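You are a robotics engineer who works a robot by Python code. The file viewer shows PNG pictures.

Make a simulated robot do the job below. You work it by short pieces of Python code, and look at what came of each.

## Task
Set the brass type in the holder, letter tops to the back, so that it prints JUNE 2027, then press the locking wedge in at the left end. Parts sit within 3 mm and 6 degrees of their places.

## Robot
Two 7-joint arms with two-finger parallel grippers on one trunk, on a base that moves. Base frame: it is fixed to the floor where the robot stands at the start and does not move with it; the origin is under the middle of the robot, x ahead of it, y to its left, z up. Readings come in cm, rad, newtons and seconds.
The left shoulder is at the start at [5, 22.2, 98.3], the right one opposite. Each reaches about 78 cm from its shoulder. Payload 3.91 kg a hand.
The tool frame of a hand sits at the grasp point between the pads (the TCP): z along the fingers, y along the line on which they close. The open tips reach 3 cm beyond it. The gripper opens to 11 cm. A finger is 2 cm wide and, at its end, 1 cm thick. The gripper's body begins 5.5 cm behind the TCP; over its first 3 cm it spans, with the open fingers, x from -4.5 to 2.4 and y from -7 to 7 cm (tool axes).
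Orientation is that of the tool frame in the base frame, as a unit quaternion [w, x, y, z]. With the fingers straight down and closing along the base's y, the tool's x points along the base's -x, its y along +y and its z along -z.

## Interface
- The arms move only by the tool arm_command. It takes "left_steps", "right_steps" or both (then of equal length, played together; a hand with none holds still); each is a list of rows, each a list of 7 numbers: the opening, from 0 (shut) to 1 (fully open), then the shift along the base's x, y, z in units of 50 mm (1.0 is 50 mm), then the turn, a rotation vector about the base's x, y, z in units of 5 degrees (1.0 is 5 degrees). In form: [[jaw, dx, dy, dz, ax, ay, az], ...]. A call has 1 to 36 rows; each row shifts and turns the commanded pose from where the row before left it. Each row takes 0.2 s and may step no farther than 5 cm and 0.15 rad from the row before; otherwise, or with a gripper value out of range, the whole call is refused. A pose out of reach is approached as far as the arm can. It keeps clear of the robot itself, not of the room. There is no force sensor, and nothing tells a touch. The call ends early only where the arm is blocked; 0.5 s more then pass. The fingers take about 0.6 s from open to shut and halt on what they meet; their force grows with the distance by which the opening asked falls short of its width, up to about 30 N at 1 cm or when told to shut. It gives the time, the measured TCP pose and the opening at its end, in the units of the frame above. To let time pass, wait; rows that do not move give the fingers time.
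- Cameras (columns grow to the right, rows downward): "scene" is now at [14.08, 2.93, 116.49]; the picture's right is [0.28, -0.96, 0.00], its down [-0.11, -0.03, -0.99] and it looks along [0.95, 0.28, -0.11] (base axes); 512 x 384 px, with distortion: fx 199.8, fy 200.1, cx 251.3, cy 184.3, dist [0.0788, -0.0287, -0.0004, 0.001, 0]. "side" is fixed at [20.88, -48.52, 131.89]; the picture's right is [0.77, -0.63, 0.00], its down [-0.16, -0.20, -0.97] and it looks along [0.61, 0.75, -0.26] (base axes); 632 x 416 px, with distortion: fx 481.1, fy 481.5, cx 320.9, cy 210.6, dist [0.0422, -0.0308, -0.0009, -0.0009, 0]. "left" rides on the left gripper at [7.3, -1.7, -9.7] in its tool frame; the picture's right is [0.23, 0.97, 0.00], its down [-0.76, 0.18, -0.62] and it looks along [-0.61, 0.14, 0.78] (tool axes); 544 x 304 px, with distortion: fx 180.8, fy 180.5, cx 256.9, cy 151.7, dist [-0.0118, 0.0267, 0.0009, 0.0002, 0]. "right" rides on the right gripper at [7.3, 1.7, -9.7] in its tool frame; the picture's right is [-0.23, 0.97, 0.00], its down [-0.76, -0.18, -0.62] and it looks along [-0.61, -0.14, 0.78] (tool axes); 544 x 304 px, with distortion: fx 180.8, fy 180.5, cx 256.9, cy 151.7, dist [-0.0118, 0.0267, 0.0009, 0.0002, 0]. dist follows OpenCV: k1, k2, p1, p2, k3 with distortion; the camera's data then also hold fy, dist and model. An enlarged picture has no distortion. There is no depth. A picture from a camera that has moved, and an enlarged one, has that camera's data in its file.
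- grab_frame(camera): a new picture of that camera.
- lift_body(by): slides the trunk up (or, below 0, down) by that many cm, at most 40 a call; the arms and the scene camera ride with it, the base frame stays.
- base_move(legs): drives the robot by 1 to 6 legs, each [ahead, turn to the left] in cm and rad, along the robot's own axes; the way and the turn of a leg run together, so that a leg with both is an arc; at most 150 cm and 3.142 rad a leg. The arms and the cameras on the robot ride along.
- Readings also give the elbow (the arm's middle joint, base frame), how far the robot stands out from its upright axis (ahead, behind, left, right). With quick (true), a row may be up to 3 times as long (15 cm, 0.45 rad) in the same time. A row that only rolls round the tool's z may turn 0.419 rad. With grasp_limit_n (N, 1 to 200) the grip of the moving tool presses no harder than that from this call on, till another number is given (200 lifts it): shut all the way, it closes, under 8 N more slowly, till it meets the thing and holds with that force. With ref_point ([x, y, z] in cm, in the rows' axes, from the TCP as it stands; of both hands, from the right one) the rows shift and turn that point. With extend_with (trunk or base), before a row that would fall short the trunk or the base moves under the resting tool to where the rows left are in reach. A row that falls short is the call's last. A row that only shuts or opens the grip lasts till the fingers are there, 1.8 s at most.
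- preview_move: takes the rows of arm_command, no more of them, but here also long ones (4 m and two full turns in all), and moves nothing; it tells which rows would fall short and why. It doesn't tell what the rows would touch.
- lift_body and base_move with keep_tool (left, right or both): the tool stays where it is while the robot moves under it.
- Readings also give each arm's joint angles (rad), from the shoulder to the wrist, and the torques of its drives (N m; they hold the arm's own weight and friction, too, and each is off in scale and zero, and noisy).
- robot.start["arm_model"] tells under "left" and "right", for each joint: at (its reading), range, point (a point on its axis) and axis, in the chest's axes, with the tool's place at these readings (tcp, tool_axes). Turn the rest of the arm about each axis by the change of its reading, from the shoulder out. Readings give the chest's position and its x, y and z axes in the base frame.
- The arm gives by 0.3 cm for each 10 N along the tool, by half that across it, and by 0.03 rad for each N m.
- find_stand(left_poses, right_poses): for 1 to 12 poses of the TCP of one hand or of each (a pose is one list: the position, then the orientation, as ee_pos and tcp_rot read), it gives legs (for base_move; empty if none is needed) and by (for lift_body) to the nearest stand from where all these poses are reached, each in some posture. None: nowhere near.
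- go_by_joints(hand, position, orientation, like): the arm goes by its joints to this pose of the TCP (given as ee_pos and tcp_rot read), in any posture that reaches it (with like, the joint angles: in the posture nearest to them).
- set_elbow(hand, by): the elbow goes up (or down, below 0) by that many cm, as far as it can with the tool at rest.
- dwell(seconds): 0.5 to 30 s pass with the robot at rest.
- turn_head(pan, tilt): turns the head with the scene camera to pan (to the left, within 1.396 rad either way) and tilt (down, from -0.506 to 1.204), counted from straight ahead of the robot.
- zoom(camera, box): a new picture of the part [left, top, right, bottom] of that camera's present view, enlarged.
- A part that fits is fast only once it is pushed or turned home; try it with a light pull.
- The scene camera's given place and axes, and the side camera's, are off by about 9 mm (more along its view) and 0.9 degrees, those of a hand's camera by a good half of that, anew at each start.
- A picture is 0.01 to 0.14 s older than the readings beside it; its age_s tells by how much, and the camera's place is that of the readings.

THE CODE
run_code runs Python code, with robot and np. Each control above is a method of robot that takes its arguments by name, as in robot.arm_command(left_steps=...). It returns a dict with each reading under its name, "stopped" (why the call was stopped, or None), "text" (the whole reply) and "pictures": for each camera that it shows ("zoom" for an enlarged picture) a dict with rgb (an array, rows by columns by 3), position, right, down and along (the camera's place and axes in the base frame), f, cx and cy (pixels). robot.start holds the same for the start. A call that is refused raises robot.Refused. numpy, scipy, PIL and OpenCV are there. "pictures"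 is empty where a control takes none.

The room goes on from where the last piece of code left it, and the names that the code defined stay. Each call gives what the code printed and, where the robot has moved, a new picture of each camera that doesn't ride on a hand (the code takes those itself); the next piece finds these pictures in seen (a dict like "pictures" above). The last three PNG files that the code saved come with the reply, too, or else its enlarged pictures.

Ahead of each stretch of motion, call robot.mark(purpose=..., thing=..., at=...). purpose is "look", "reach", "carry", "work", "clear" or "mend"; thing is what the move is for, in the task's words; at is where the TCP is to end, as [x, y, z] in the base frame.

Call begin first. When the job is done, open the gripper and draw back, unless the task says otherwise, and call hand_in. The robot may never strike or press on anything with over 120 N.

Request:
begin()

```text
The code runs in /workdir/runs/start0.
time: 0.0
left_ee_pos: [35.15, 24.79, 113.39]
left_tcp_rot: [0.0, 0.0, 1.0, 0.0]
left_gripper_width: 11.01
left_joint angles: [-0.23, 2.505, 0.791, 1.501, 2.501, -1.88, 0.59]
left_joint torques: [6.41, 4.61, 3.71, -4.16, 0.06, -0.08, 0.05]
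left_elbow: [11.98, 38.86, 122.19]
right_ee_pos: [39.75, -6.72, 119.44]
right_tcp_rot: [0.001, 0.0, 1.0, 0.001]
right_gripper_width: 11.01
right_joint angles: [2.674, 0.045, -2.201, 0.834, -0.443, 2.011, -2.464]
right_joint torques: [7.36, 3.63, 0.93, -3.48, 0.15, 0.03, 0.06]
right_elbow: [19.44, -22.16, 124.38]
trunk travel left (down, up): [-22.5, 25.7]
robot x, y, heading: [-0.01, 0.16, -0.0]
stands out: [44.5, 29.3, 46.3, 29.5]
chest position: [0.1, 0.04, 98.37]
chest axes: [[1.0, 0.0, 0.0], [0.0, 1.0, 0.0], [0.0, 0.0, 1.0]]
head pan, tilt: [0.283, 0.112]
at 0 s; pictures: scene, side
```

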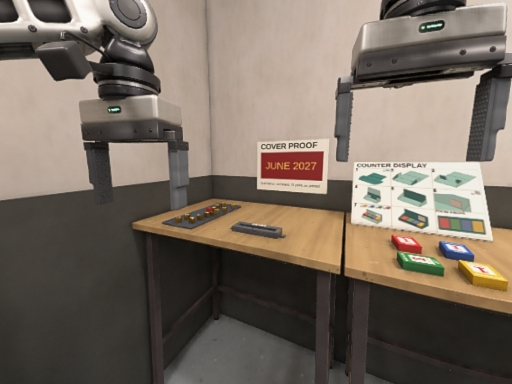

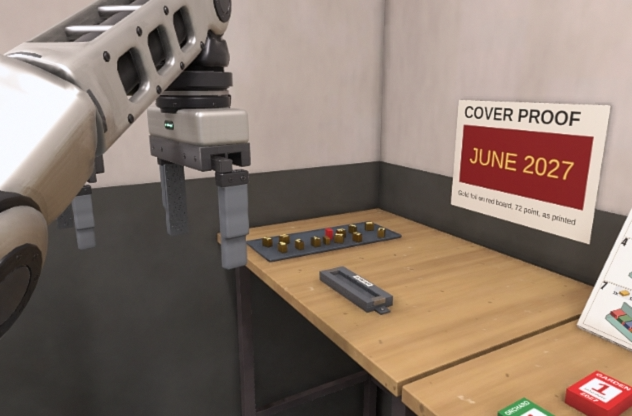

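```python
from PIL import Image
import json
def sv(p,name):
    Image.fromarray(np.asarray(p['rgb']).astype(np.uint8)).save(name)
def info(p):
    return {k:(np.round(v,4).tolist() if k!='rgb' and not isinstance(v,str) else (v.shape if k=='rgb' else v)) for k,v in p.items()}
print(robot.start.keys())
print(robot.start['arm_model'])
for k,p in robot.start['pictures'].items(): print(k,info(p))
z1=robot.zoom(camera='side',box=[235,195,415,315]);print(z1['text']);print(info(z1['pictures']['zoom']));sv(z1['pictures']['zoom'],'a.png')
z2=robot.zoom(camera='scene',box=[150,165,300,275]);print(info(z2['pictures']['zoom']));sv(z2['pictures']['zoom'],'b.png')
z3=robot.zoom(camera='side',box=[440,85,620,250]);sv(z3['pictures']['zoom'],'c.png')
```

```text
dict_keys(['stopped', 'text', 'time', 'left_ee_pos', 'left_tcp_rot', 'left_gripper_width', 'left_joint angles', 'left_joint torques', 'left_elbow', 'right_ee_pos', 'right_tcp_rot', 'right_gripper_width', 'right_joint angles', 'right_joint torques', 'right_elbow', 'trunk travel left (down, up)', 'robot x, y, heading', 'stands out', 'chest position', 'chest axes', 'head pan, tilt', 'pictures', 'arm_model'])
{'left': {'at': [-0.22986, 2.50437, 0.79098, 1.50151, 2.50053, -1.88042, 0.59044], 'range': [[-1.15192, 2.96706], [-0.40143, 2.56563], [-2.56563, 2.56563], [0.03491, 2.51327], [-2.86234, 2.86234], [-2.00713, 2.00713], [-3.00197, 3.00197]], 'point': [[5.0, 15.78, 0.0], [5.0, 22.22, 0.0], [6.64, 27.54, 6.99], [12.01, 38.79, 23.79], [19.57, 35.18, 28.13], [35.08, 24.82, 34.11], [35.08, 24.82, 28.61]], 'axis': [[0.0, -1.0, 0.0], [0.9737, 0.0, -0.2279], [-0.1832, -0.595, -0.7826], [0.597, 0.5651, -0.5694], [-0.7919, 0.5289, -0.3053], [-0.5554, -0.8316, -0.0002], [-0.0006, 0.0002, 1.0]], 'slides': [False, False, False, False, False, False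, False], 'tcp': [35.09, 24.82, 15.11], 'tool_axes': [[-1.0, -0.0016, -0.0006], [-0.0016, 1.0, -0.0002], [0.0006, -0.0002, -1.0]]}, 'right': {'at': [2.67402, 0.04573, -2.20156, 0.83339, -0.44331, 2.00992, -2.46423], 'range': [[-1.15192, 2.96706], [-0.40143, 2.56563], [-2.56563, 2.56563], [0.03491, 2.51327], [-2.86234, 2.86234], [-2.00713, 2.00713], [-3.00197, 3.00197]], 'point': [[5.0, -15.78, 0.0], [5.0, -22.22, 0.0], [9.02, -22.63, 7.96], [19.48, -21.97, 26.07], [25.92, -17.9, 31.64], [39.72, -6.81, 40.01], [39.73, -6.8, 34.51]], 'axis': [[0.0, -1.0, 0.0], [0.8927, 0.0, -0.4507], [0.4502, -0.0457, 0.8917], [-0.7088, 0.5891, 0.3881], [0.7047, 0.5665, 0.4272], [-0.6266, 0.7794, 0.0002], [0.0016, 0.0015, -1.0]], 'slides': [False, False, False, False, False, False, False], 'tcp': [39.75, -6.78, 21.01], 'tool_axes': [[-1.0, 0.0002, -0.0016], [0.0002, 1.0, 0.0015], [0.0016, 0.0015, -1.0]]}}
scene {'position': [14.08, 2.93, 116.49], 'right': [0.2792, -0.9602, 0.0], 'down': [-0.1072, -0.0312, -0.9937], 'along': [0.9542, 0.2774, -0.1117], 'f': 199.8, 'cx': 251.3, 'cy': 184.3, 'fy': 200.1, 'dist': [0.0788, -0.0287, -0.0004, 0.001, 0.0], 'model': 'radial', 'age_s': 0.04, 'rgb': (384, 512, 3)}
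right {'position': [32.53, -5.13, 129.05], 'right': [0.2268, 0.974, 0.0007], 'down': [0.7611, -0.1777, 0.6238], 'along': [0.6077, -0.1409, -0.7816], 'f': 180.8, 'cx': 256.9, 'cy': 151.7, 'fy': 180.5, 'dist': [-0.0118, 0.0267, 0.0009, 0.0002, 0.0], 'model': 'radial', 'age_s': 0.033, 'rgb': (304, 544, 3)}
left {'position': [27.78, 23.1, 123.32], 'right': [-0.2287, 0.9735, -0.0003], 'down': [0.7619, 0.1791, 0.6223], 'along': [0.6059, 0.1421, -0.7827], 'f': 180.8, 'cx': 256.9, 'cy': 151.7, 'fy': 180.5, 'dist': [-0.0118, 0.0267, 0.0009, 0.0002, 0.0], 'model': 'radial', 'age_s': 0.038, 'rgb': (304, 544, 3)}
side {'position': [20.88, -48.52, 131.89], 'right': [0.7743, -0.6328, 0.0], 'down': [-0.1644, -0.2012, -0.9657], 'along': [0.6111, 0.7477, -0.2598], 'f': 481.1, 'cx': 320.9, 'cy': 210.6, 'fy': 481.5, 'dist': [0.0422, -0.0308, -0.0009, -0.0009, 0.0], 'model': 'radial', 'age_s': 0.027, 'rgb': (416, 632, 3)}
3.46 times; it has an f, cx and cy of its own
{'position': [20.88, -48.52, 131.89], 'right': [0.7743, -0.6328, 0.0], 'down': [-0.1644, -0.2012, -0.9657], 'along': [0.6111, 0.7477, -0.2598], 'f': 1666.6, 'cx': 301.6, 'cy': 53.8, 'age_s': 0.027, 'rgb': (415, 632, 3)}
{'position': [14.08, 2.93, 116.49], 'right': [0.2792, -0.9602, 0.0], 'down': [-0.1072, -0.0312, -0.9937], 'along': [0.9542, 0.2774, -0.1117], 'f': 691.1, 'cx': 344.6, 'cy': 70.9, 'age_s': 0.04, 'rgb': (384, 512, 3)}
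at 0 s; pictures: a.png, b.png, c.png
```

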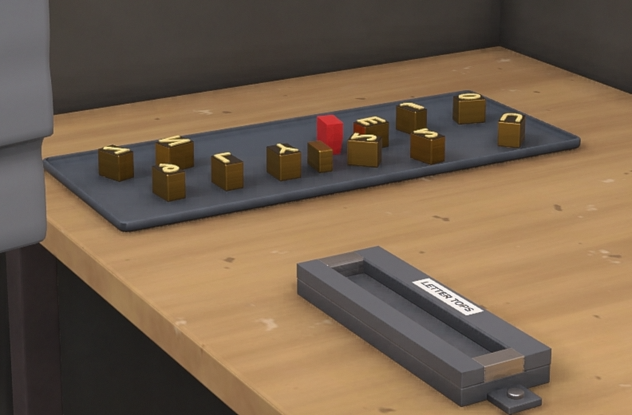

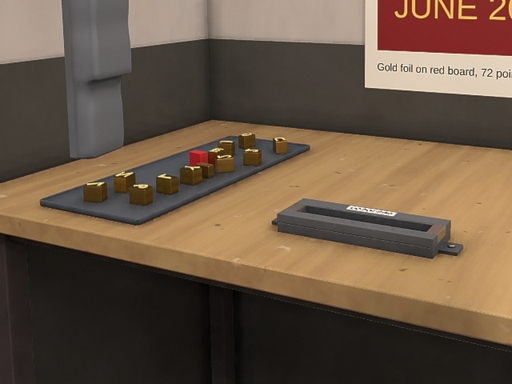

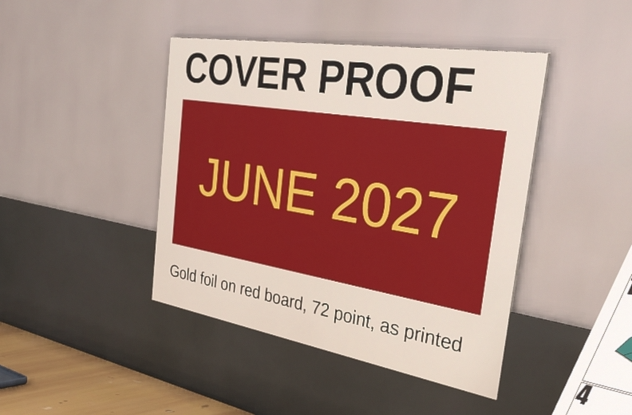

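```python
import cv2
Z={}
Z['s1']=robot.zoom(camera='side',box=[250,212,335,268])['pictures']['zoom'];sv(Z['s1'],'a.png')
Z['s2']=robot.zoom(camera='side',box=[315,205,400,261])['pictures']['zoom'];sv(Z['s2'],'b.png')
Z['s3']=robot.zoom(camera='side',box=[310,258,405,320])['pictures']['zoom'];sv(Z['s3'],'c.png')
Z['a']=z1['pictures']['zoom'];Z['b']=z2['pictures']['zoom']
```

```text
at 0 s; pictures: a.png, b.png, c.png
```

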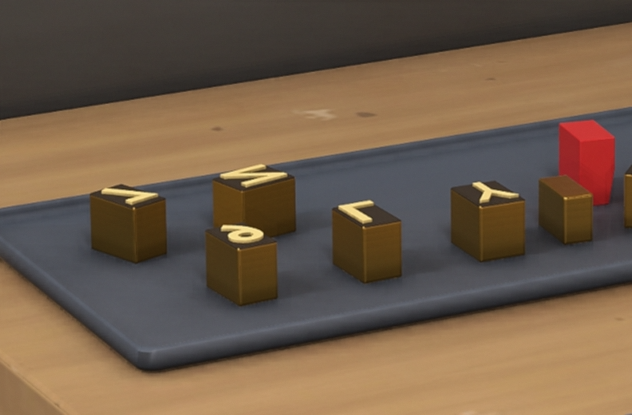

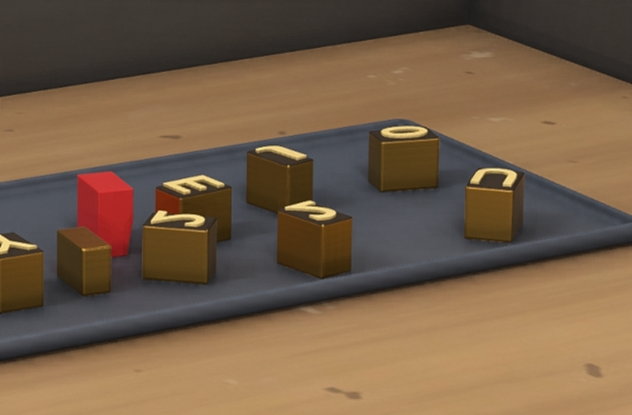

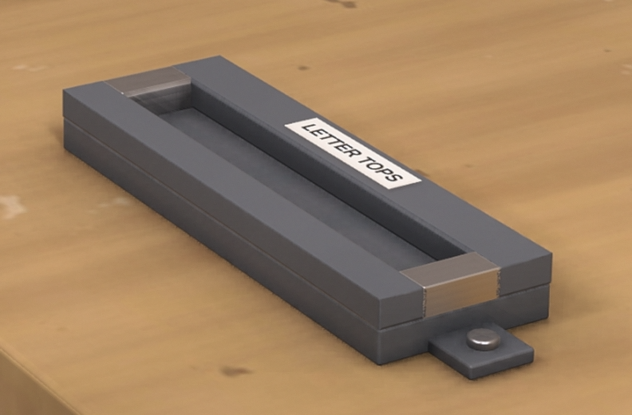

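```python
L0=robot.grab_frame(camera='left')['pictures']['left'];R0=robot.grab_frame(camera='right')['pictures']['right']
def big(p,name,s=2):
    im=Image.fromarray(np.asarray(p['rgb']).astype(np.uint8));im.resize((im.width*s,im.height*s),Image.LANCZOS).save(name)
big(L0,'a.png');big(R0,'b.png');big(robot.start['pictures']['scene'],'c.png')
```

```text
at 0 s; pictures: a.png, b.png, c.png
```

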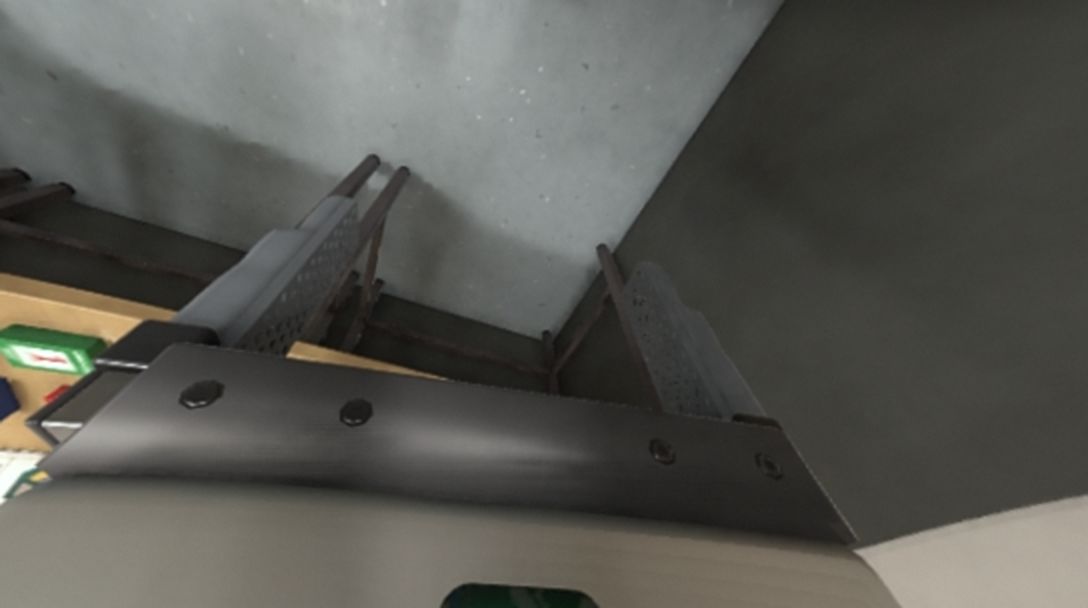

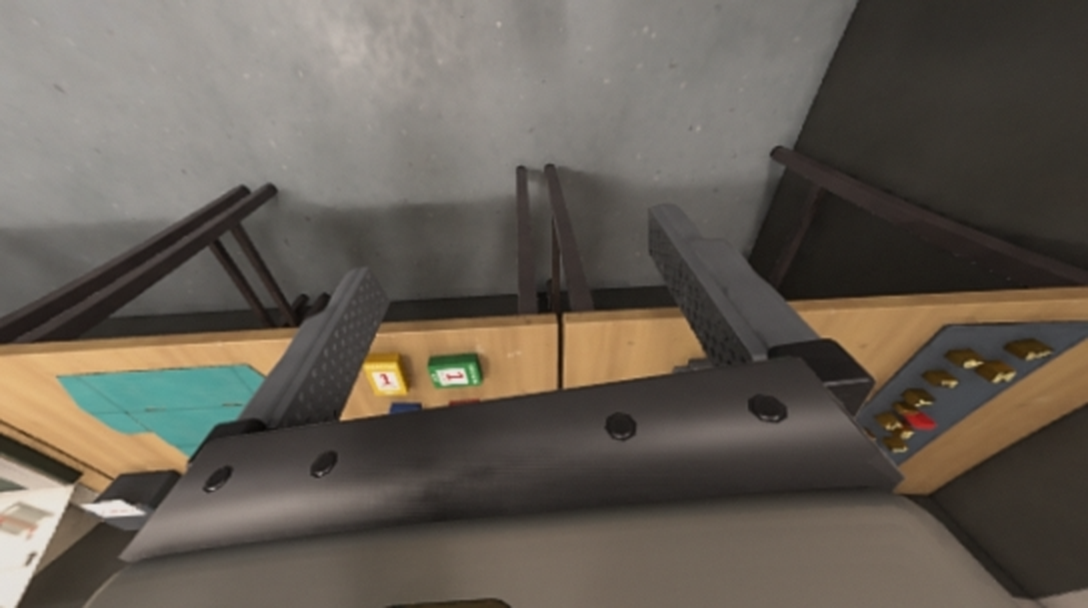

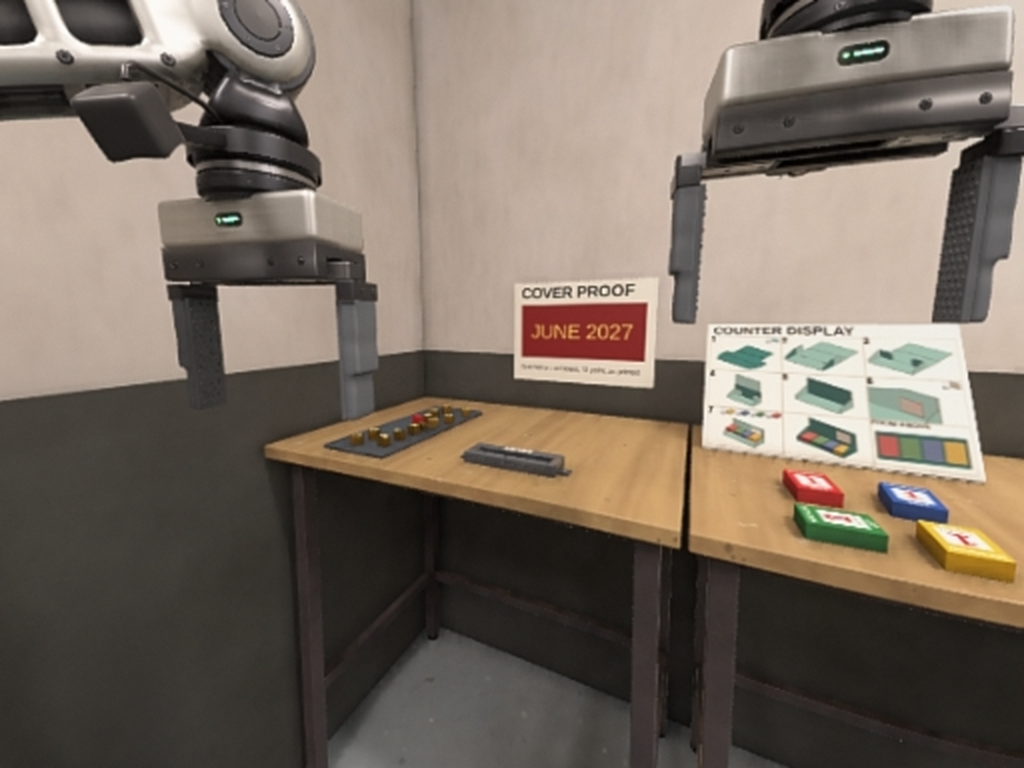

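```python
def camR(p): return np.array([p['right'],p['down'],p['along']],float).T
def ray(p,uv):
    fy=p.get('fy',p['f'])
    K=np.array([[p['f'],0,p['cx']],[0,fy,p['cy']],[0,0,1]],float)
    d=np.array(p.get('dist',[0]*5),float)
    x=cv2.undistortPoints(np.array(uv,float).reshape(-1,1,2),K,d).reshape(-1,2)
    v=np.c_[x,np.ones(len(x))]@camR(p).T
    v/=np.linalg.norm(v,axis=1)[:,None]
    return np.array(p['position'],float),(v[0] if np.ndim(uv)==1 else v)
def proj(p,X):
    X=np.array(X,float);fy=p.get('fy',p['f'])
    K=np.array([[p['f'],0,p['cx']],[0,fy,p['cy']],[0,0,1]],float)
    d=np.array(p.get('dist',[0]*5),float)
    Xc=(X.reshape(-1,3)-np.array(p['position']))@camR(p)
    uv=cv2.projectPoints(Xc,np.zeros(3),np.zeros(3),K,d)[0].reshape(-1,2)
    return uv[0] if X.ndim==1 else uv
def onz(p,uv,z):
    o,v=ray(p,uv)
    t=(z-o[2])/v[...,2]
    return o+v*(t[...,None] if np.ndim(t) else t)
def tri(*obs):
    A=np.zeros((3,3));b=np.zeros(3);rs=[]
    for p,uv in obs:
        o,v=ray(p,uv);M=np.eye(3)-np.outer(v,v);A+=M;b+=M@o;rs.append((o,M))
    X=np.linalg.solve(A,b)
    return X,[round(float(np.linalg.norm(M@(X-o))),2) for o,M in rs]
np.set_printoptions(precision=2,suppress=True,linewidth=150)
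A,B=Z['a'],Z['b']
for n,a,b in [('holder FL top',(297,263),(277,213)),('holder FR top',(462,375),(432,238)),('holder BR top',(551,350),(451,220)),('holder BL top',(377,246),(303,198)),
 ('screw',(517,394),(452,245)),('tray near R',(124,229),(137,223)),('tray near L',(44,160),(40,202)),('tray far R',(580,143),(310,147)),('wedge top',(330,118),(199,152)),('7',(116,148),(95,184)),('U',(511,117),(280,139)),('table corner far',(500,47),(215,120))]:
    print(n,*tri((A,a),(B,b)))
S=robot.start['pictures']['scene'];D=robot.start['pictures']['side']
print('table FR corner',tri((S,(340,268)),(D,(397,384))))
for z in (92,93,94):
    print(z,onz(S,[(132,223),(340,268),(346,213),(213,199)],z))
```

```text
holder FL top [86.   31.73 90.56] [0.81, 0.81]
holder FR top [83.22 13.32 90.35] [0.89, 0.89]
holder BR top [89.38 12.17 90.44] [0.85, 0.85]
holder BL top [92.21 30.75 90.57] [0.87, 0.87]
screw [86.02 11.61 88.84] [0.81, 0.81]
tray near R [83.23 48.38 88.69] [0.83, 0.83]
tray near L [85.98 64.34 89.14] [0.75, 0.75]
tray far R [123.91  40.67  89.19] [1.19, 1.19]
wedge top [106.14  52.31  91.8 ] [0.91, 0.91]
7 [88.96 58.18 91.15] [0.79, 0.79]
U [119.3   44.35  91.41] [1.09, 1.09]
table corner far [141.77  67.51  89.21] [1.32, 1.32]
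table FR corner (array([71.14, -5.62, 87.33]), [0.5, 0.5])
92 [[ 77.13  70.94  92.  ]
 [ 62.89  -4.21  92.  ]
 [118.05 -13.98  92.  ]
 [132.6   63.81  92.  ]]
93 [[ 74.56  68.16  93.  ]
 [ 60.9   -3.92  93.  ]
 [113.8  -13.29  93.  ]
 [127.76  61.33  93.  ]]
94 [[ 71.99  65.38  94.  ]
 [ 58.91  -3.63  94.  ]
 [109.56 -12.6   94.  ]
 [122.92  58.84  94.  ]]
at 0 s; pictures: none, as the robot has not moved
```

```python
TH=np.radians(-9.0)
def T2B(u,v,th=None):
    th=TH if th is None else th
    return np.array([u*np.cos(th)-v*np.sin(th),u*np.sin(th)+v*np.cos(th)])
def B2T(x,y,th=None):
    th=TH if th is None else th
    return np.array([x*np.cos(th)+y*np.sin(th),-x*np.sin(th)+y*np.cos(th)])
def rect(p,z,u0,u1,v0,v1,s=30,th=None,grid=0):
    # top view: up = +u, left = +v
    H=int((u1-u0)*s);W=int((v1-v0)*s)
    vv,uu=np.meshgrid(v1-(np.arange(W)+.5)/s,u1-(np.arange(H)+.5)/s)
    xy=T2B(uu,vv,th)
    X=np.stack([xy[0],xy[1],np.full_like(uu,z)],-1).reshape(-1,3)
    Xc=(X-np.array(p['position']))@camR(p)
    x=Xc[:,0]/Xc[:,2];y=Xc[:,1]/Xc[:,2]
    k1,k2,p1,p2,k3=p.get('dist',[0]*5)
    r2=x*x+y*y;g=1+k1*r2+k2*r2*r2+k3*r2**3
    xd=x*g+2*p1*x*y+p2*(r2+2*x*x);yd=y*g+p1*(r2+2*y*y)+2*p2*x*y
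    mx=(xd*p['f']+p['cx']).reshape(H,W).astype(np.float32);my=(yd*p.get('fy',p['f'])+p['cy']).reshape(H,W).astype(np.float32)
    mx[(Xc[:,2]<=0).reshape(H,W)]=-1
    im=cv2.remap(np.asarray(p['rgb']).astype(np.uint8),mx,my,cv2.INTER_CUBIC)
    if grid:
        for u in np.arange(np.ceil(u0/grid)*grid,u1,grid):
            r=int((u1-u)*s);cv2.line(im,(0,r),(8,r),(0,255,255),1);cv2.putText(im,'%g'%round(u,2),(10,r+4),0,0.4,(0,255,255),1)
        for v in np.arange(np.ceil(v0/grid)*grid,v1,grid):
            c=int((v1-v)*s);cv2.line(im,(c,0),(c,8),(0,255,255),1);cv2.putText(im,'%g'%round(v,2),(c-8,20),0,0.4,(0,255,255),1)
    return im
a=rect(Z['s1'],91.9,72,102,58,80,30,grid=2);b=rect(Z['s2'],91.9,88,118,58,80,30,grid=2)
Image.fromarray(np.hstack([a,b])).save('a.png')
```

```text
at 0 s; pictures: a.png
```

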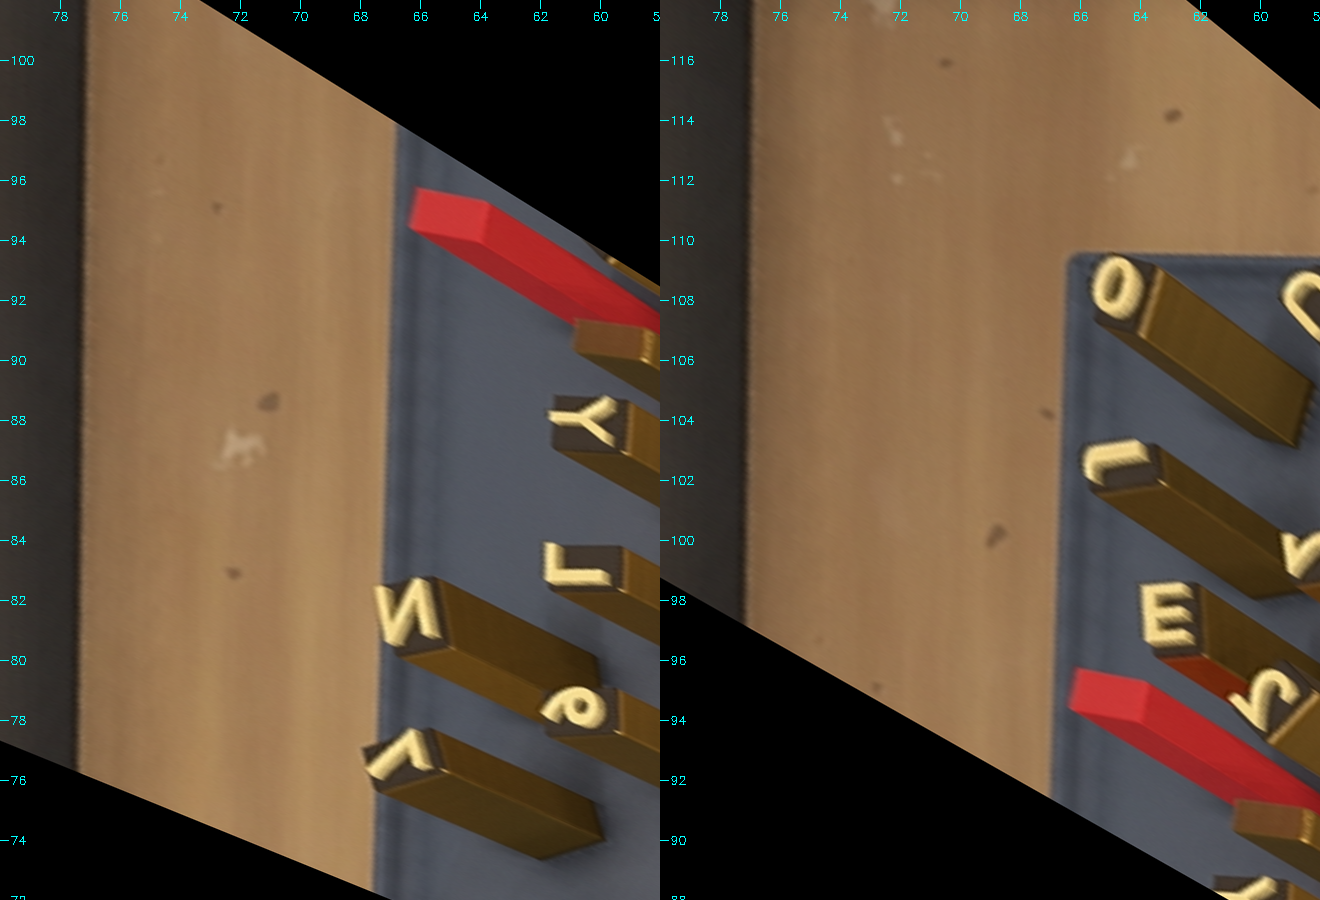

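```python
a=rect(Z['s1'],91.0,72,102,54,74,32,grid=2);b=rect(Z['s2'],91.0,88,118,54,74,32,grid=2)
Image.fromarray(np.hstack([a,b])).save('a.png')
Image.fromarray(rect(Z['s3'],90.0,72,92,18,48,32,grid=2)).save('b.png')
```

```text
at 0 s; pictures: a.png, b.png
```

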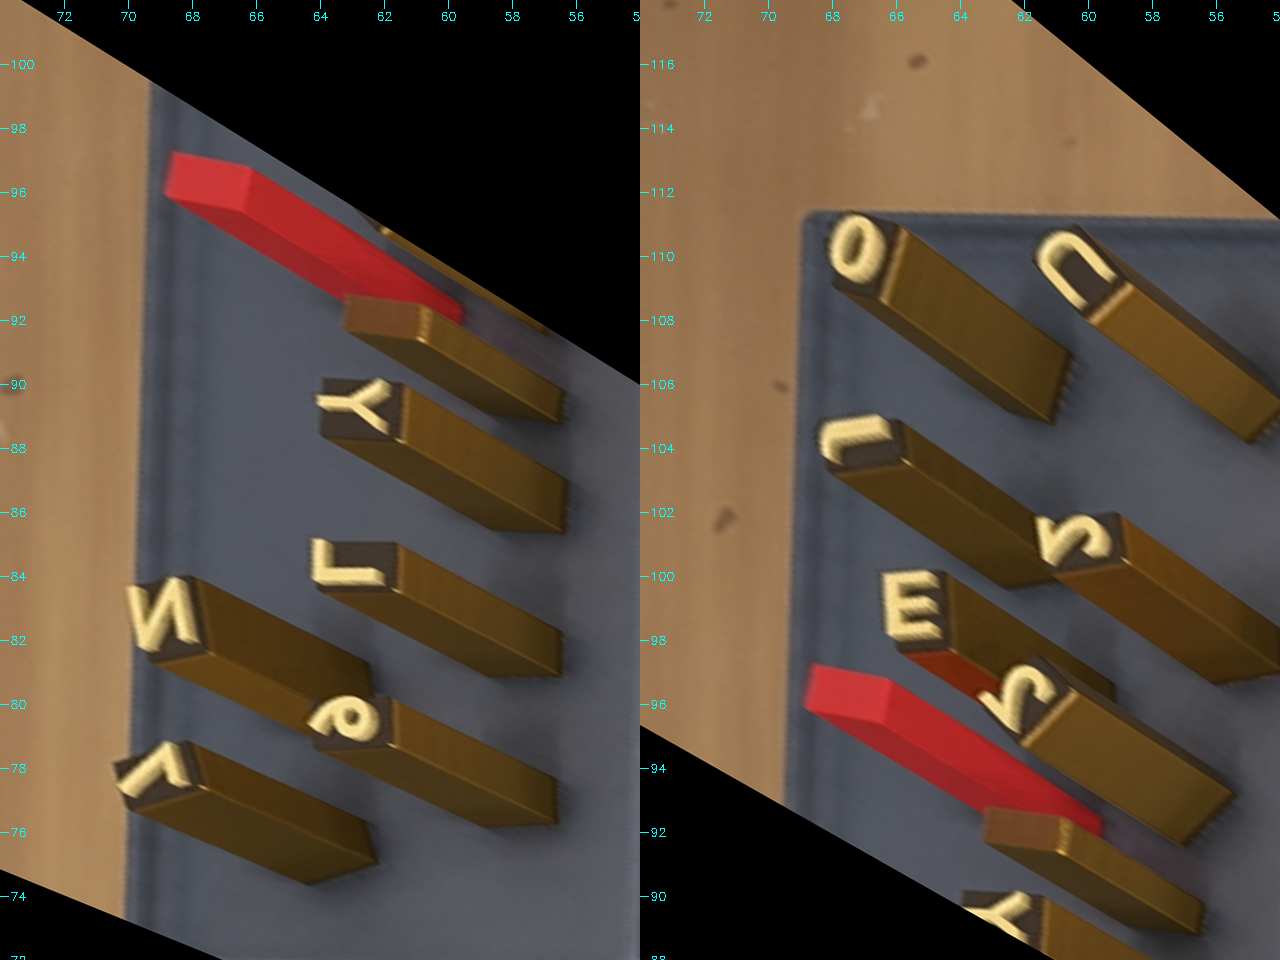

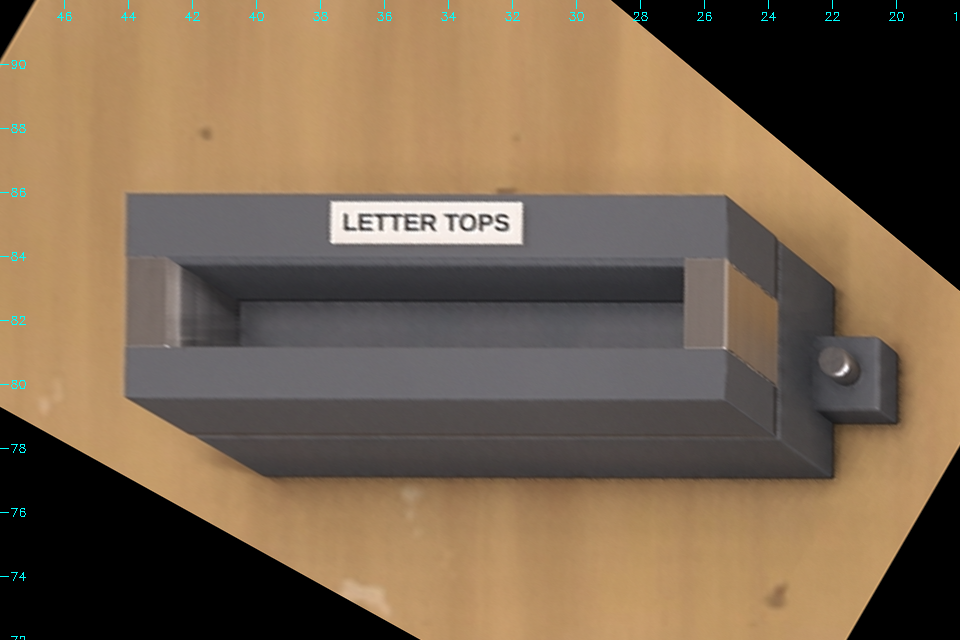

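```python
from scipy.spatial.transform import Rotation as Rot
from scipy.optimize import least_squares
# wall corner
X,r=tri((S,(212,175.5)),(D,(381,161)));print('wall corner',X,r,B2T(*X[:2]))
for uv in [(0,201),(100,189.5)]:
    Y=onz(S,uv,X[2]);print('left wall',Y,B2T(*Y[:2]))
for uv in [(0,207),(150,186)]:
    Y=onz(D,uv,X[2]);print('left wall side',Y,B2T(*Y[:2]))
# floor points from right cam
for n,uv in [('leg L',(778/2,153/2)),('leg R',(549/2,166/2)),('leg R2',(521/2,168/2)),('wall',(857/2,0)),('wall',(752/2,260/2))]:
    Y=onz(R0,uv,0);print(n,Y,B2T(*Y[:2]))
for n,uv in [('leg L',(602/2,246/2)),('leg R',(404/2,170/2)),('leg R2',(374/2,158/2)),('wall',(782/2,0)),('wall',(560/2,335/2))]:
    Y=onz(L0,uv,0);print(n,Y,B2T(*Y[:2]))
print('edge',[B2T(*onz(R0,uv,88)[:2]) for uv in [(280,157),(540,145)]])
AM=robot.start['arm_model']
def fk(q,hand='left',full=False):
    m=AM[hand];Rm=np.eye(3);t=np.zeros(3);pts=[];axs=[]
    for i in range(7):
        p=np.array(m['point'][i]);a=np.array(m['axis'][i]);a=a/np.linalg.norm(a)
        pts.append(Rm@p+t);axs.append(Rm@a)
        Ri=Rot.from_rotvec(a*(q[i]-m['at'][i])).as_matrix()
        t=Rm@(p-Ri@p)+t;Rm=Rm@Ri
    P=Rm@np.array(m['tcp'])+t;Rt=Rm@np.array(m['tool_axes']).T
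    return (P,Rt,np.array(pts),np.array(axs)) if full else (P,Rt)
for q4 in (0.035,0.3,0.6,0.9,1.2,1.5,2,2.5):
    q=np.array(AM['left']['at']);q[3]=q4;P,Rt,pts,_=fk(q,full=True);print(q4,np.linalg.norm(pts[5]-pts[1]))
def Rdown(psi):
    # psi: heading (deg, base frame) of tool x (camera side); fingers down
    c,s=np.cos(np.radians(psi)),np.sin(np.radians(psi))
    x=np.array([c,s,0]);z=np.array([0,0,-1.]);return np.array([x,np.cross(z,x),z]).T
def quat(R):
    q=Rot.from_matrix(R).as_quat();return [float(q[3]),float(q[0]),float(q[1]),float(q[2])]
def Rq(q): return Rot.from_quat([q[1],q[2],q[3],q[0]]).as_matrix()
def pose(u,v,z,psiT): return [*map(float,T2B(u,v)),z]+quat(Rdown(psiT-9))
ps=[pose(104.3,67,93.2,190),pose(109.5,60.3,93.2,135),pose(82.7,68.9,93.2,280),pose(99,65.4,93.2,90),pose(110,67,93.2,250),pose(77.6,69,93.2,200),pose(82.5,27,93.2,270),pose(82.5,43,93.2,270),pose(110,67,99,250)]
r=robot.find_stand(left_poses=ps);print(r)
```

```text
wall corner [145.19  70.23 105.48] [1.21, 1.21] [132.41  92.08]
left wall [ 49.3   85.01 105.48] [35.39 91.68]
left wall [ 74.12  81.84 105.48] [60.4  92.43]
left wall side [ 31.64  73.1  105.48] [19.81 77.14]
left wall side [ 64.22  74.4  105.48] [51.79 83.53]
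leg L [89.16 74.43  0.  ] [76.42 87.46]
leg R [75.5  -2.37  0.  ] [74.94  9.48]
leg R2 [ 73.95 -12.08   0.  ] [74.93 -0.36]
wall [52.48 84.32  0.  ] [38.64 91.49]
wall [132.78  73.53   0.  ] [119.64  93.39]
leg L [87.73 72.22  0.  ] [75.36 85.05]
leg R [75.64 -3.74 -0.  ] [75.29  8.14]
leg R2 [ 73.92 -13.57   0.  ] [75.13 -1.84]
wall [10.02 89.8   0.  ] [-4.15 90.26]
wall [136.72  70.88   0.  ] [123.95  91.39]
edge [array([68.12,  4.42]), array([68.58, 71.07])]
0.035 58.62932275799545
0.3 58.50772951734774
0.6 57.13345065264328
0.9 54.476454961707006
1.2 50.59647183513869
1.5 45.58074791278081
2 35.01441798596444
2.5 22.276252342034184
{'stopped': None, 'text': 'legs: [[0.0, 0.62], [64.52, 0.0], [0.0, -1.667]]\nby: 0.0', 'legs': [[0.0, 0.62], [64.52, 0.0], [0.0, -1.667]], 'by': 0.0, 'pictures': {}}
at 0 s; pictures: scene, side
```

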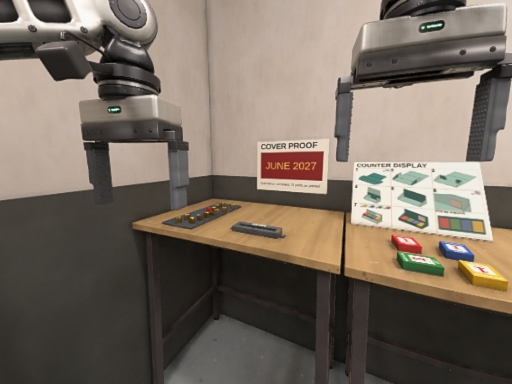

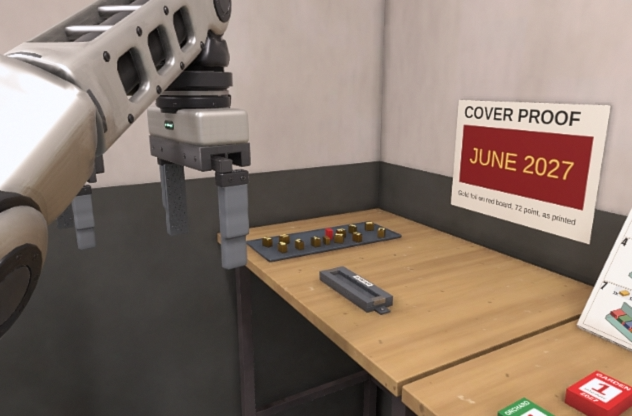

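```python
RNG=np.array(AM['left']['range'])
def ik(P,Rt,q0,hand='left',it=60,null=None):
    q=np.array(q0,float)
    for k in range(it):
        p,R,pts,axs=fk(q,hand,True)
        e=np.r_[(P-p)/20,Rot.from_matrix(Rt@R.T).as_rotvec()]
        J=np.vstack([np.cross(axs,p-pts).T/20,axs.T])
        dq=J.T@np.linalg.solve(J@J.T+1e-4*np.eye(6),e)
        n=np.abs(dq).max()
        if n>0.3:dq*=0.3/n
        q=np.clip(q+dq,RNG[:,0],RNG[:,1])
        if np.linalg.norm(e)<1e-4:break
    return q,np.linalg.norm(e)
def selfmotion(q,hand='left',step=0.06,n=120):
    P,Rt=fk(q,hand);out=[q]
    for sg in (1,-1):
        qq=q.copy();prev=None;o=[]
        for k in range(n):
            p,R,pts,axs=fk(qq,hand,True)
            J=np.vstack([np.cross(axs,p-pts).T/20,axs.T]);nv=np.linalg.svd(J)[2][-1]
            if prev is None: nv*=sg*np.sign(nv[2])
            elif nv@prev<0:nv=-nv
            prev=nv
            qn=qq+step*nv
            if np.any(qn<RNG[:,0]) or np.any(qn>RNG[:,1]):break
            qq,e=ik(P,Rt,qn,hand,5);o.append(qq)
        out=out+o if sg==1 else o[::-1]+out
    return np.array(out)
def toChest(st,u,v,z,psiT):
    uc,vc,hd,zc=st
    d=B2T(u-uc,v-vc,np.radians(hd))
    return np.array([d[0],d[1],z-zc]),Rdown(psiT-hd)
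def fromChest(st,p):
    uc,vc,hd,zc=st
    d=T2B(p[0],p[1],np.radians(hd));return np.array([d[0]+uc,d[1]+vc,p[2]+zc])
TG={'J':(104.3,67,93.2,190),'U':(109.5,60.3,93.2,135),'N':(82.7,68.9,93.2,280),'E':(99,65.4,93.2,90),'0':(110,67,93.2,250),'7':(77.6,69,93.2,200),'hR':(82.5,27,93.2,270),'hL':(82.5,43,93.2,270)}
qA=np.array(AM['left']['at']);qB=np.array([2.0,0.6,-1.5,1.2,0,1.5,0])
def survey(st,seeds):
    for n,t in TG.items():
        P,Rt=toChest(st,*t);seen_=[]
        for s in seeds:
            q,e=ik(P,Rt,s)
            if e>1e-3: continue
            if any(np.abs(m-q).max(1).min()<0.1 for m in seen_):continue
            m=selfmotion(q);seen_.append(m)
            el=np.array([fromChest(st,fk(x,full=True)[2][3]) for x in m])
            mg=np.minimum(m-RNG[:,0],RNG[:,1]-m).min(1)
            ok=(el[:,2]>103)&(el[:,1]<82)
            if ok.any():
                i=np.argmax(np.where(ok,mg,-1));print(n,'q',m[i],'mg %.2f'%mg[i],'el',el[i],'ends',el[0],el[-1])
        if not seen_:print(n,'none')
import time
t=time.time()
seeds=[qA,qA*[1,1,1,1,1,1,-3],np.array([-0.9,2.3,0.8,1.0,2.0,-1.6,2]),np.array([-0.9,2.3,0.8,1.0,-1,1.6,-2]),qB,np.array([2.0,0.6,-1.5,1.2,1.5,-1.5,0]),np.array([2.0,0.6,-1.5,1.2,-1.5,1.5,-2]),np.array([2.0,0.6,-1.5,1.2,-1.5,1.5,2])]
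survey((45,42,-45,106),seeds);print(time.time()-t)
r=robot.preview_move(left_steps=[[0.4,1,1,-2,0,0,0]]);print(r)
```

```text
J q [ 0.82  2.03 -0.96  1.66 -1.27  1.46 -2.47] mg 0.53 el [ 78.18  79.06 114.75] ends [ 80.55  78.54 100.51] [ 80.43  65.45 128.38]
J q [ 0.83  2.02 -0.96  1.66  1.86 -1.47  0.67] mg 0.54 el [ 78.19  79.08 114.65] ends [ 80.57  78.52 100.45] [ 80.76  64.28 128.7 ]
U q [-0.93  1.51  1.18  1.47  1.51 -1.82 -0.16] mg 0.19 el [ 85.6   74.99 105.34] ends [ 86.46  73.37 100.72] [ 85.54  75.06 105.72]
U q [ 0.15  1.94 -0.38  1.47  1.97 -1.4  -0.23] mg 0.61 el [ 84.27  73.73 116.31] ends [ 85.96  74.45 103.29] [ 84.54  61.19 126.7 ]
U q [-0.15  2.26 -0.52  1.47 -0.72  1.11  2.69] mg 0.31 el [ 84.06  67.8  123.65] ends [ 85.94  74.48 103.36] [ 84.86  58.41 127.14]
E q [ 1.09  2.1  -1.11  1.91  1.81 -1.53 -0.93] mg 0.46 el [ 74.82  81.17 113.02] ends [ 77.25  80.49 100.66] [ 76.3   67.24 129.96]
E q [ 1.09  2.1  -1.11  1.91 -1.34  1.52  2.22] mg 0.46 el [ 74.81  81.16 113.07] ends [ 77.23  80.5  100.7 ] [ 76.31  67.19 129.98]
0 q [ 0.32  1.97 -0.63  1.37  2.01 -1.39  1.58] mg 0.59 el [ 82.65  75.17 116.51] ends [ 84.73  75.25 100.93] [ 84.43  64.52 125.38]
0 q [-0.97  1.42  1.29  1.37  1.42 -1.87  1.64] mg 0.14 el [ 83.96  76.47 104.08] ends [ 84.79  75.15 100.72] [ 83.82  76.65 104.8 ]
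0 q [ 0.33  1.97 -0.63  1.37 -1.14  1.4  -1.56] mg 0.60 el [ 82.64  75.24 116.38] ends [ 84.75  75.22 100.84] [ 86.54  56.85 125.64]
7 none
hR q [-0.98  2.39  1.1   2.07  1.93 -1.34 -2.75] mg 0.17 el [ 91.55  53.8  118.01] ends [ 87.49  52.58 124.62] [ 92.79  53.87 114.65]
hR q [-0.97  2.39  1.09  2.07 -1.21  1.33  0.39] mg 0.17 el [ 91.41  53.78 118.31] ends [ 87.26  52.5  124.9 ] [ 92.7   53.88 114.95]
hR q [ 2.21  0.73 -2.1   2.07 -1.19  1.3   0.37] mg 0.44 el [ 91.01  53.71 119.16] ends [ 84.33  51.2  127.85] [ 93.33  50.94 100.22]
hL q [ 0.    2.53 -0.03  2.5   2.27 -0.84  2.99] mg 0.01 el [ 77.66  64.89 130.39] ends [ 77.13  64.32 130.92] [ 77.66  64.89 130.39]
hL q [-1.11  1.71  1.4   2.5   1.83 -1.69 -2.85] mg 0.01 el [ 88.83  70.9  108.34] ends [ 84.88  70.77 119.73] [ 88.83  70.9  108.34]
hL q [-1.13  1.71  1.41  2.5  -1.31  1.69  0.29] mg 0.01 el [ 88.84  70.9  108.28] ends [ 77.27  64.49 130.77] [ 88.84  70.9  108.28]
hL q [ 2.76  1.35 -2.53  2.5  -1.27  1.54  0.25] mg 0.01 el [ 87.68  71.41 112.62] ends [ 87.68  71.41 112.62] [ 89.93  68.13 100.08]
3.0628268718719482
{'stopped': None, 'text': 'every row is in reach', 'every row is in reach': '', 'pictures': {}}
at 0 s; pictures: scene, side
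```

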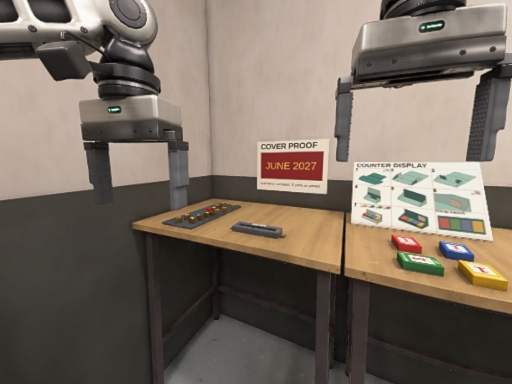

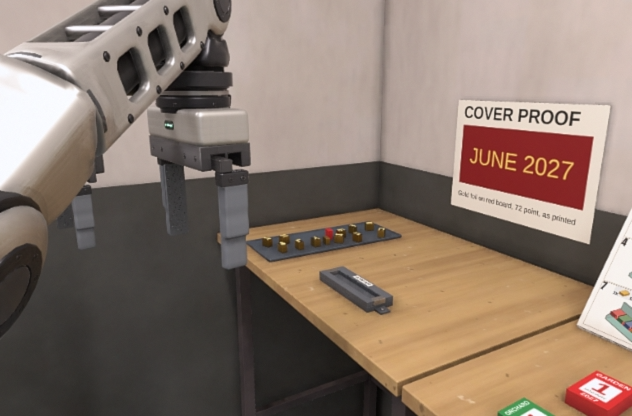

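```python
def solve_pref(P,Rt,q0,hand='left',it=150,w=None):
    # IK with a pull away from joint limits (q7 left free)
    q=np.array(q0,float);lo,hi=RNG[:,0].copy(),RNG[:,1].copy();lo[6],hi[6]=-9,9
    for k in range(it):
        p,R,pts,axs=fk(q,hand,True)
        e=np.r_[(P-p)/20,Rot.from_matrix(Rt@R.T).as_rotvec()]
        J=np.vstack([np.cross(axs,p-pts).T/20,axs.T])
        Ji=J.T@np.linalg.inv(J@J.T+1e-4*np.eye(6))
        g=np.exp(-(q-lo)/0.2)-np.exp(-(hi-q)/0.2);g[3]=0
        dq=Ji@e+(np.eye(7)-Ji@J)@g*(0.15 if k<it-10 else 0)
        n=np.abs(dq).max()
        if n>0.2:dq*=0.2/n
        q=np.clip(q+dq,lo,hi)
    return q,np.linalg.norm(e)
TG2={'J':(104.3,67,93.2,10),'U':(109.5,60.3,93.2,135),'N':(82.7,68.9,93.2,100),'E':(99,65.4,93.2,90),'0':(110,67,97,70),'7':(77.6,69,93.2,20),'hR':(82.5,27,93.2,90),'hL':(82.5,43,93.2,90)}
for st in [(44,38,-35,98.4),(42,36,-45,98.4),(40,38,-55,98.4),(46,33,-30,98.4),(42,36,-45,104)]:
    print(st,'shoulder',fromChest(st,[5,22.2,0]))
    for n,t in TG2.items():
        P,Rt=toChest(st,*t);q,e=solve_pref(P,Rt,np.array([-0.3,2.2,0.4,1.6,1.9,-1.5,-0.5]),it=60)
        print('  ',n,q,'e %.3f'%e,'el',fromChest(st,fk(q,full=True)[2][3]))
```

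```text
(44, 38, -35, 98.4) shoulder [60.83 53.32 98.4 ]
   J [ 0.15  1.96 -0.17  1.39  1.95 -1.64 -2.59] e 0.000 el [ 76.93  75.82 109.6 ]
   U [-0.44  2.08  0.29  1.17  2.07 -1.57 -0.39] e 0.000 el [ 82.23  69.74 111.17]
   N [ 1.24  2.39 -0.92  2.2   2.02 -1.75 -0.85] e 0.000 el [ 57.6   81.91 106.32]
   E [ 0.46  2.05 -0.44  1.67  2.   -1.59 -1.07] e 0.000 el [ 72.89  77.65 110.78]
   0 [-0.38  2.09  0.21  0.94  2.08 -1.69 -1.75] e 0.000 el [ 81.61  70.1  111.71]
   7 [-1.15  0.86  2.15  2.31  2.02 -2.01 -2.05] e 0.479 el [60.49 82.47 92.02]
   hR [-0.84  2.51  1.17  1.92  2.13 -1.46  0.18] e 0.000 el [ 85.87  55.59 114.47]
   hL [-0.18  2.08  0.57  2.3   2.18 -1.49 -0.07] e 0.000 el [ 78.99  71.64 113.41]
(42, 36, -45, 98.4) shoulder [61.23 48.16 98.4 ]
   J [-1.08  1.4   1.72  1.3   1.29 -2.01 -2.72] e 0.198 el [80.13 71.23 97.15]
   U [ 0.08  1.97 -0.22  1.13  1.99 -1.63 -0.49] e 0.000 el [ 81.48  66.88 109.82]
   N [ 1.44  2.57 -1.06  2.09  1.9  -1.89 -1.01] e 0.007 el [ 56.99  77.42 102.43]
   E [ 0.82  2.19 -0.87  1.6   1.98 -1.61 -1.22] e 0.000 el [ 71.38  73.61 110.24]
   0 [ 0.02  2.01 -0.22  0.84  2.02 -1.73 -1.89] e 0.000 el [ 81.63  66.17 110.67]
   7 [ 1.63  2.57 -1.01  2.22  1.91 -2.01 -2.38] e 0.222 el [56.7  77.65 98.12]
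   hR [-0.56  2.25  0.87  2.08  2.15 -1.45  0.15] e 0.000 el [ 85.16  55.65 114.59]
   hL [ 0.59  2.04 -0.18  2.37  2.17 -1.59 -0.17] e 0.000 el [ 76.07  71.09 110.43]
(40, 38, -55, 98.4) shoulder [61.05 46.64 98.4 ]
   J [-1.15  1.25  1.95  1.25  1.18 -2.01 -2.79] e 0.309 el [80.54 69.11 95.98]
   U [ 0.47  2.02 -0.66  1.09  1.99 -1.63 -0.54] e 0.000 el [ 81.22  65.55 109.64]
   N [ 1.62  2.57 -1.05  2.05  1.81 -2.01 -1.01] e 0.255 el [61.75 76.47 98.32]
   E [ 1.01  2.31 -1.06  1.56  1.94 -1.65 -1.26] e 0.000 el [ 71.16  72.51 109.3 ]
   0 [ 0.36  2.03 -0.61  0.76  2.02 -1.74 -1.95] e 0.000 el [ 81.79  64.45 110.37]
   7 [ 1.7   2.57 -0.97  2.2   1.91 -2.01 -2.38] e 0.574 el [61.7  76.41 96.5 ]
   hR [-0.29  2.12  0.58  2.12  2.13 -1.49  0.15] e 0.000 el [ 85.08  55.73 113.59]
   hL [ 0.93  2.17 -0.54  2.37  2.15 -1.64 -0.21] e 0.000 el [ 74.97  70.72 109.23]
(46, 33, -30, 98.4) shoulder [61.43 49.73 98.4 ]
   J [ 0.08  1.95 -0.1   1.35  1.95 -1.64 -2.69] e 0.000 el [ 76.23  73.17 109.45]
   U [-0.46  2.09  0.31  1.17  2.07 -1.57 -0.47] e 0.000 el [ 81.59  67.63 111.2 ]
   N [ 1.22  2.39 -0.95  2.13  1.99 -1.74 -1.01] e 0.000 el [ 55.83  77.87 106.6 ]
   E [ 0.43  2.04 -0.42  1.64  2.   -1.59 -1.17] e 0.000 el [ 71.75  74.85 110.77]
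   0 [-0.45  2.11  0.26  0.9   2.09 -1.69 -1.84] e 0.000 el [ 81.46  67.45 111.64]
   7 [-1.15  0.84  2.13  2.23  1.94 -2.01 -2.25] e 0.498 el [58.11 78.65 91.84]
   hR [-0.79  2.47  1.18  2.05  2.16 -1.44  0.16] e 0.000 el [ 85.53  55.58 115.  ]
   hL [-0.03  2.04  0.47  2.36  2.2  -1.52 -0.15] e 0.000 el [ 76.47  71.24 112.61]
(42, 36, -45, 104) shoulder [ 61.23  48.16 104.  ]
   J [-0.94  1.3   1.45  1.38  1.3  -2.01 -2.7 ] e 0.017 el [ 78.55  72.18 100.21]
   U [ 0.21  1.85 -0.33  1.21  1.87 -1.56 -0.44] e 0.000 el [ 81.77  68.34 111.88]
   N [ 1.58  2.57 -1.26  2.17  1.74 -1.83 -1.01] e 0.039 el [ 56.92  77.69 104.38]
   E [ 0.9   2.16 -1.05  1.67  1.92 -1.48 -1.19] e 0.000 el [ 71.58  74.26 114.13]
   0 [ 0.21  1.9  -0.35  0.97  1.91 -1.64 -1.81] e 0.000 el [ 81.29  68.26 113.2 ]
   7 [ 1.81  2.57 -1.21  2.31  1.73 -2.01 -2.41] e 0.281 el [57.24 77.32 99.06]
   hR [-0.65  2.24  0.79  2.16  2.03 -1.31  0.2 ] e 0.000 el [ 86.27  54.86 118.8 ]
   hL [ 0.64  1.98 -0.41  2.46  1.98 -1.48 -0.12] e 0.000 el [ 77.2   71.33 113.96]
at 0 s; pictures: none, as the robot has not moved
```

```python
mL=AM['left'];AX=np.array(mL['axis']);AX/=np.linalg.norm(AX,axis=1)[:,None];PT=np.array(mL['point']);AT=np.array(mL['at'])
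q4s=np.linspace(0.2,2.513,200)
W4=np.array([Rot.from_rotvec(AX[3]*(a-AT[3])).apply(PT[5]-PT[3])+PT[3]-PT[1] for a in q4s]);D4=np.linalg.norm(W4,axis=1)
R0t=np.array(mL['tool_axes']).T
def wrap(a,c=0): return (a-c+np.pi)%(2*np.pi)-np.pi+c
def sang(a,b,ax):
    a=a-(a@ax)[...,None]*ax;b=b-(b@ax)[...,None]*ax
    return np.arctan2(np.cross(a,b)@ax,(a*b).sum(-1))
def dec3(R,a1,a2,a3):
    # same branch as the reference posture
    v=R.apply(a3)
    th0=np.arccos(a3@a1);th=np.arccos(np.clip(v@a1,-1,1))
    sg=np.sign(np.cross(a1,a3)@a2)
    d2=sg*(th-th0);R2=Rot.from_rotvec(d2[:,None]*a2)
    d1=sang(R2.apply(a3),v,a1);R1=Rot.from_rotvec(d1[:,None]*a1)
    R3=(R1*R2).inv()*R
    return d1,d2,R3.as_rotvec()@a3
SW=np.radians(np.arange(0,360,4))
def allik(P,Rt):
    W=P-19.0*Rt[:,2]-PT[1];d=np.linalg.norm(W)
    if d>D4[0] or d<D4[-1]:return None
    q4=np.interp(-d,-D4,q4s);R4=Rot.from_rotvec(AX[3]*(q4-AT[3]));w=R4.apply(PT[5]-PT[3])+PT[3]-PT[1]
    c=np.cross(w,W);Ra=Rot.from_rotvec(c/np.linalg.norm(c)*np.arctan2(np.linalg.norm(c),w@W))
    Rs=Rot.from_rotvec(SW[:,None]*W/d)*Ra
    d1,d2,d3=dec3(Rs,*AX[:3])
    Rw=(Rs*R4).inv()*Rot.from_matrix(Rt@R0t.T)
    d5,d6,d7=dec3(Rw,*AX[4:])
    q=np.c_[wrap(d1+AT[0],0.9),d2+AT[1],wrap(d3+AT[2]),np.full(len(SW),q4),wrap(d5+AT[4]),d6+AT[5],wrap(d7+AT[6])]
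    el=Rs.apply(PT[3]-PT[1])+PT[1]
    return q,el
def best(st,t):
    r=allik(*toChest(st,*t))
    if r is None:return -1,None,None
    q,el=r;E=fromChest(st,el.T).T
    mg=np.minimum(q-RNG[:,0],RNG[:,1]-q)[:,:6]*[1,1,1,1,1,1];mg[:,3]=np.minimum(mg[:,3]*1.3,q[:,3]-0.45)
    m=np.minimum(mg.min(1),np.minimum((E[:,2]-100)/25,(84-E[:,1])/25))
    i=np.argmax(m);return m[i],q[i],E[i]
print(best((44,38,-35,98.4),TG2['7']),best((44,38,-35,98.4),TG2['hR']))
res=[]
t=time.time()
for zc in (98.4,104):
  for hd in (-20,-30,-40,-50):
    for us in (54,56,58,60,62):
      for vs in (44,47,50,53,56):
        o=T2B(5,22.2,np.radians(hd));st=(us-o[0],vs-o[1],hd,zc)
        ms=[best(st,TG2[k])[0] for k in ('0','U','7','hR','hL')]
        res.append((min(ms),st,us,vs,ms))
res.sort(key=lambda r:-r[0])
for r in res[:15]:print('%.2f'%r[0],np.array(r[1]),r[2],r[3],np.array(r[4]))
print(time.time()-t)
```

```text
(np.float64(0.07109908683703603), array([ 1.43,  2.49, -0.94,  2.33,  2.05, -1.87, -2.23]), array([ 53.54,  81.92, 102.81])) (np.float64(0.09739406020621333), array([-0.99,  2.47,  1.35,  1.92,  2.04, -1.56,  0.24]), array([ 87.57,  55.42, 111.47]))
0.16 [ 42.57  30.27 -30.   104.  ] 58 47 [0.17 0.44 0.16 0.22 0.21]
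0.14 [ 49.71  24.85 -20.    98.4 ] 62 44 [0.29 0.41 0.14 0.19 0.14]
0.13 [ 42.57  33.27 -30.   104.  ] 58 50 [0.3  0.42 0.18 0.13 0.24]
0.12 [ 44.57  33.27 -30.   104.  ] 60 50 [0.47 0.51 0.12 0.13 0.15]
0.11 [ 44.57  33.27 -30.    98.4 ] 60 50 [0.33 0.43 0.11 0.13 0.26]
0.10 [ 44.57  30.27 -30.   104.  ] 60 47 [0.39 0.52 0.1  0.21 0.11]
0.10 [ 42.57  33.27 -30.    98.4 ] 58 50 [0.1  0.4  0.16 0.15 0.35]
0.10 [ 47.71  24.85 -20.   104.  ] 60 44 [0.26 0.38 0.21 0.17 0.1 ]
0.10 [ 45.71  27.85 -20.   104.  ] 58 47 [0.17 0.28 0.28 0.1  0.21]
0.09 [ 44.57  30.27 -30.    98.4 ] 60 47 [0.22 0.43 0.09 0.23 0.23]
0.09 [ 47.71  27.85 -20.    98.4 ] 60 47 [0.22 0.37 0.2  0.09 0.23]
0.08 [ 49.71  27.85 -20.    98.4 ] 62 47 [0.35 0.41 0.15 0.08 0.15]
0.08 [ 41.78  33.56 -50.    98.4 ] 62 44 [0.29 0.46 0.08 0.4  0.14]
0.08 [ 47.71  27.85 -20.   104.  ] 60 47 [0.36 0.36 0.24 0.08 0.11]
0.08 [ 37.9   39.21 -40.   104.  ] 56 53 [0.16 0.44 0.08 0.19 0.37]
2.6873421669006348
at 0 s; pictures: none, as the robot has not moved
```

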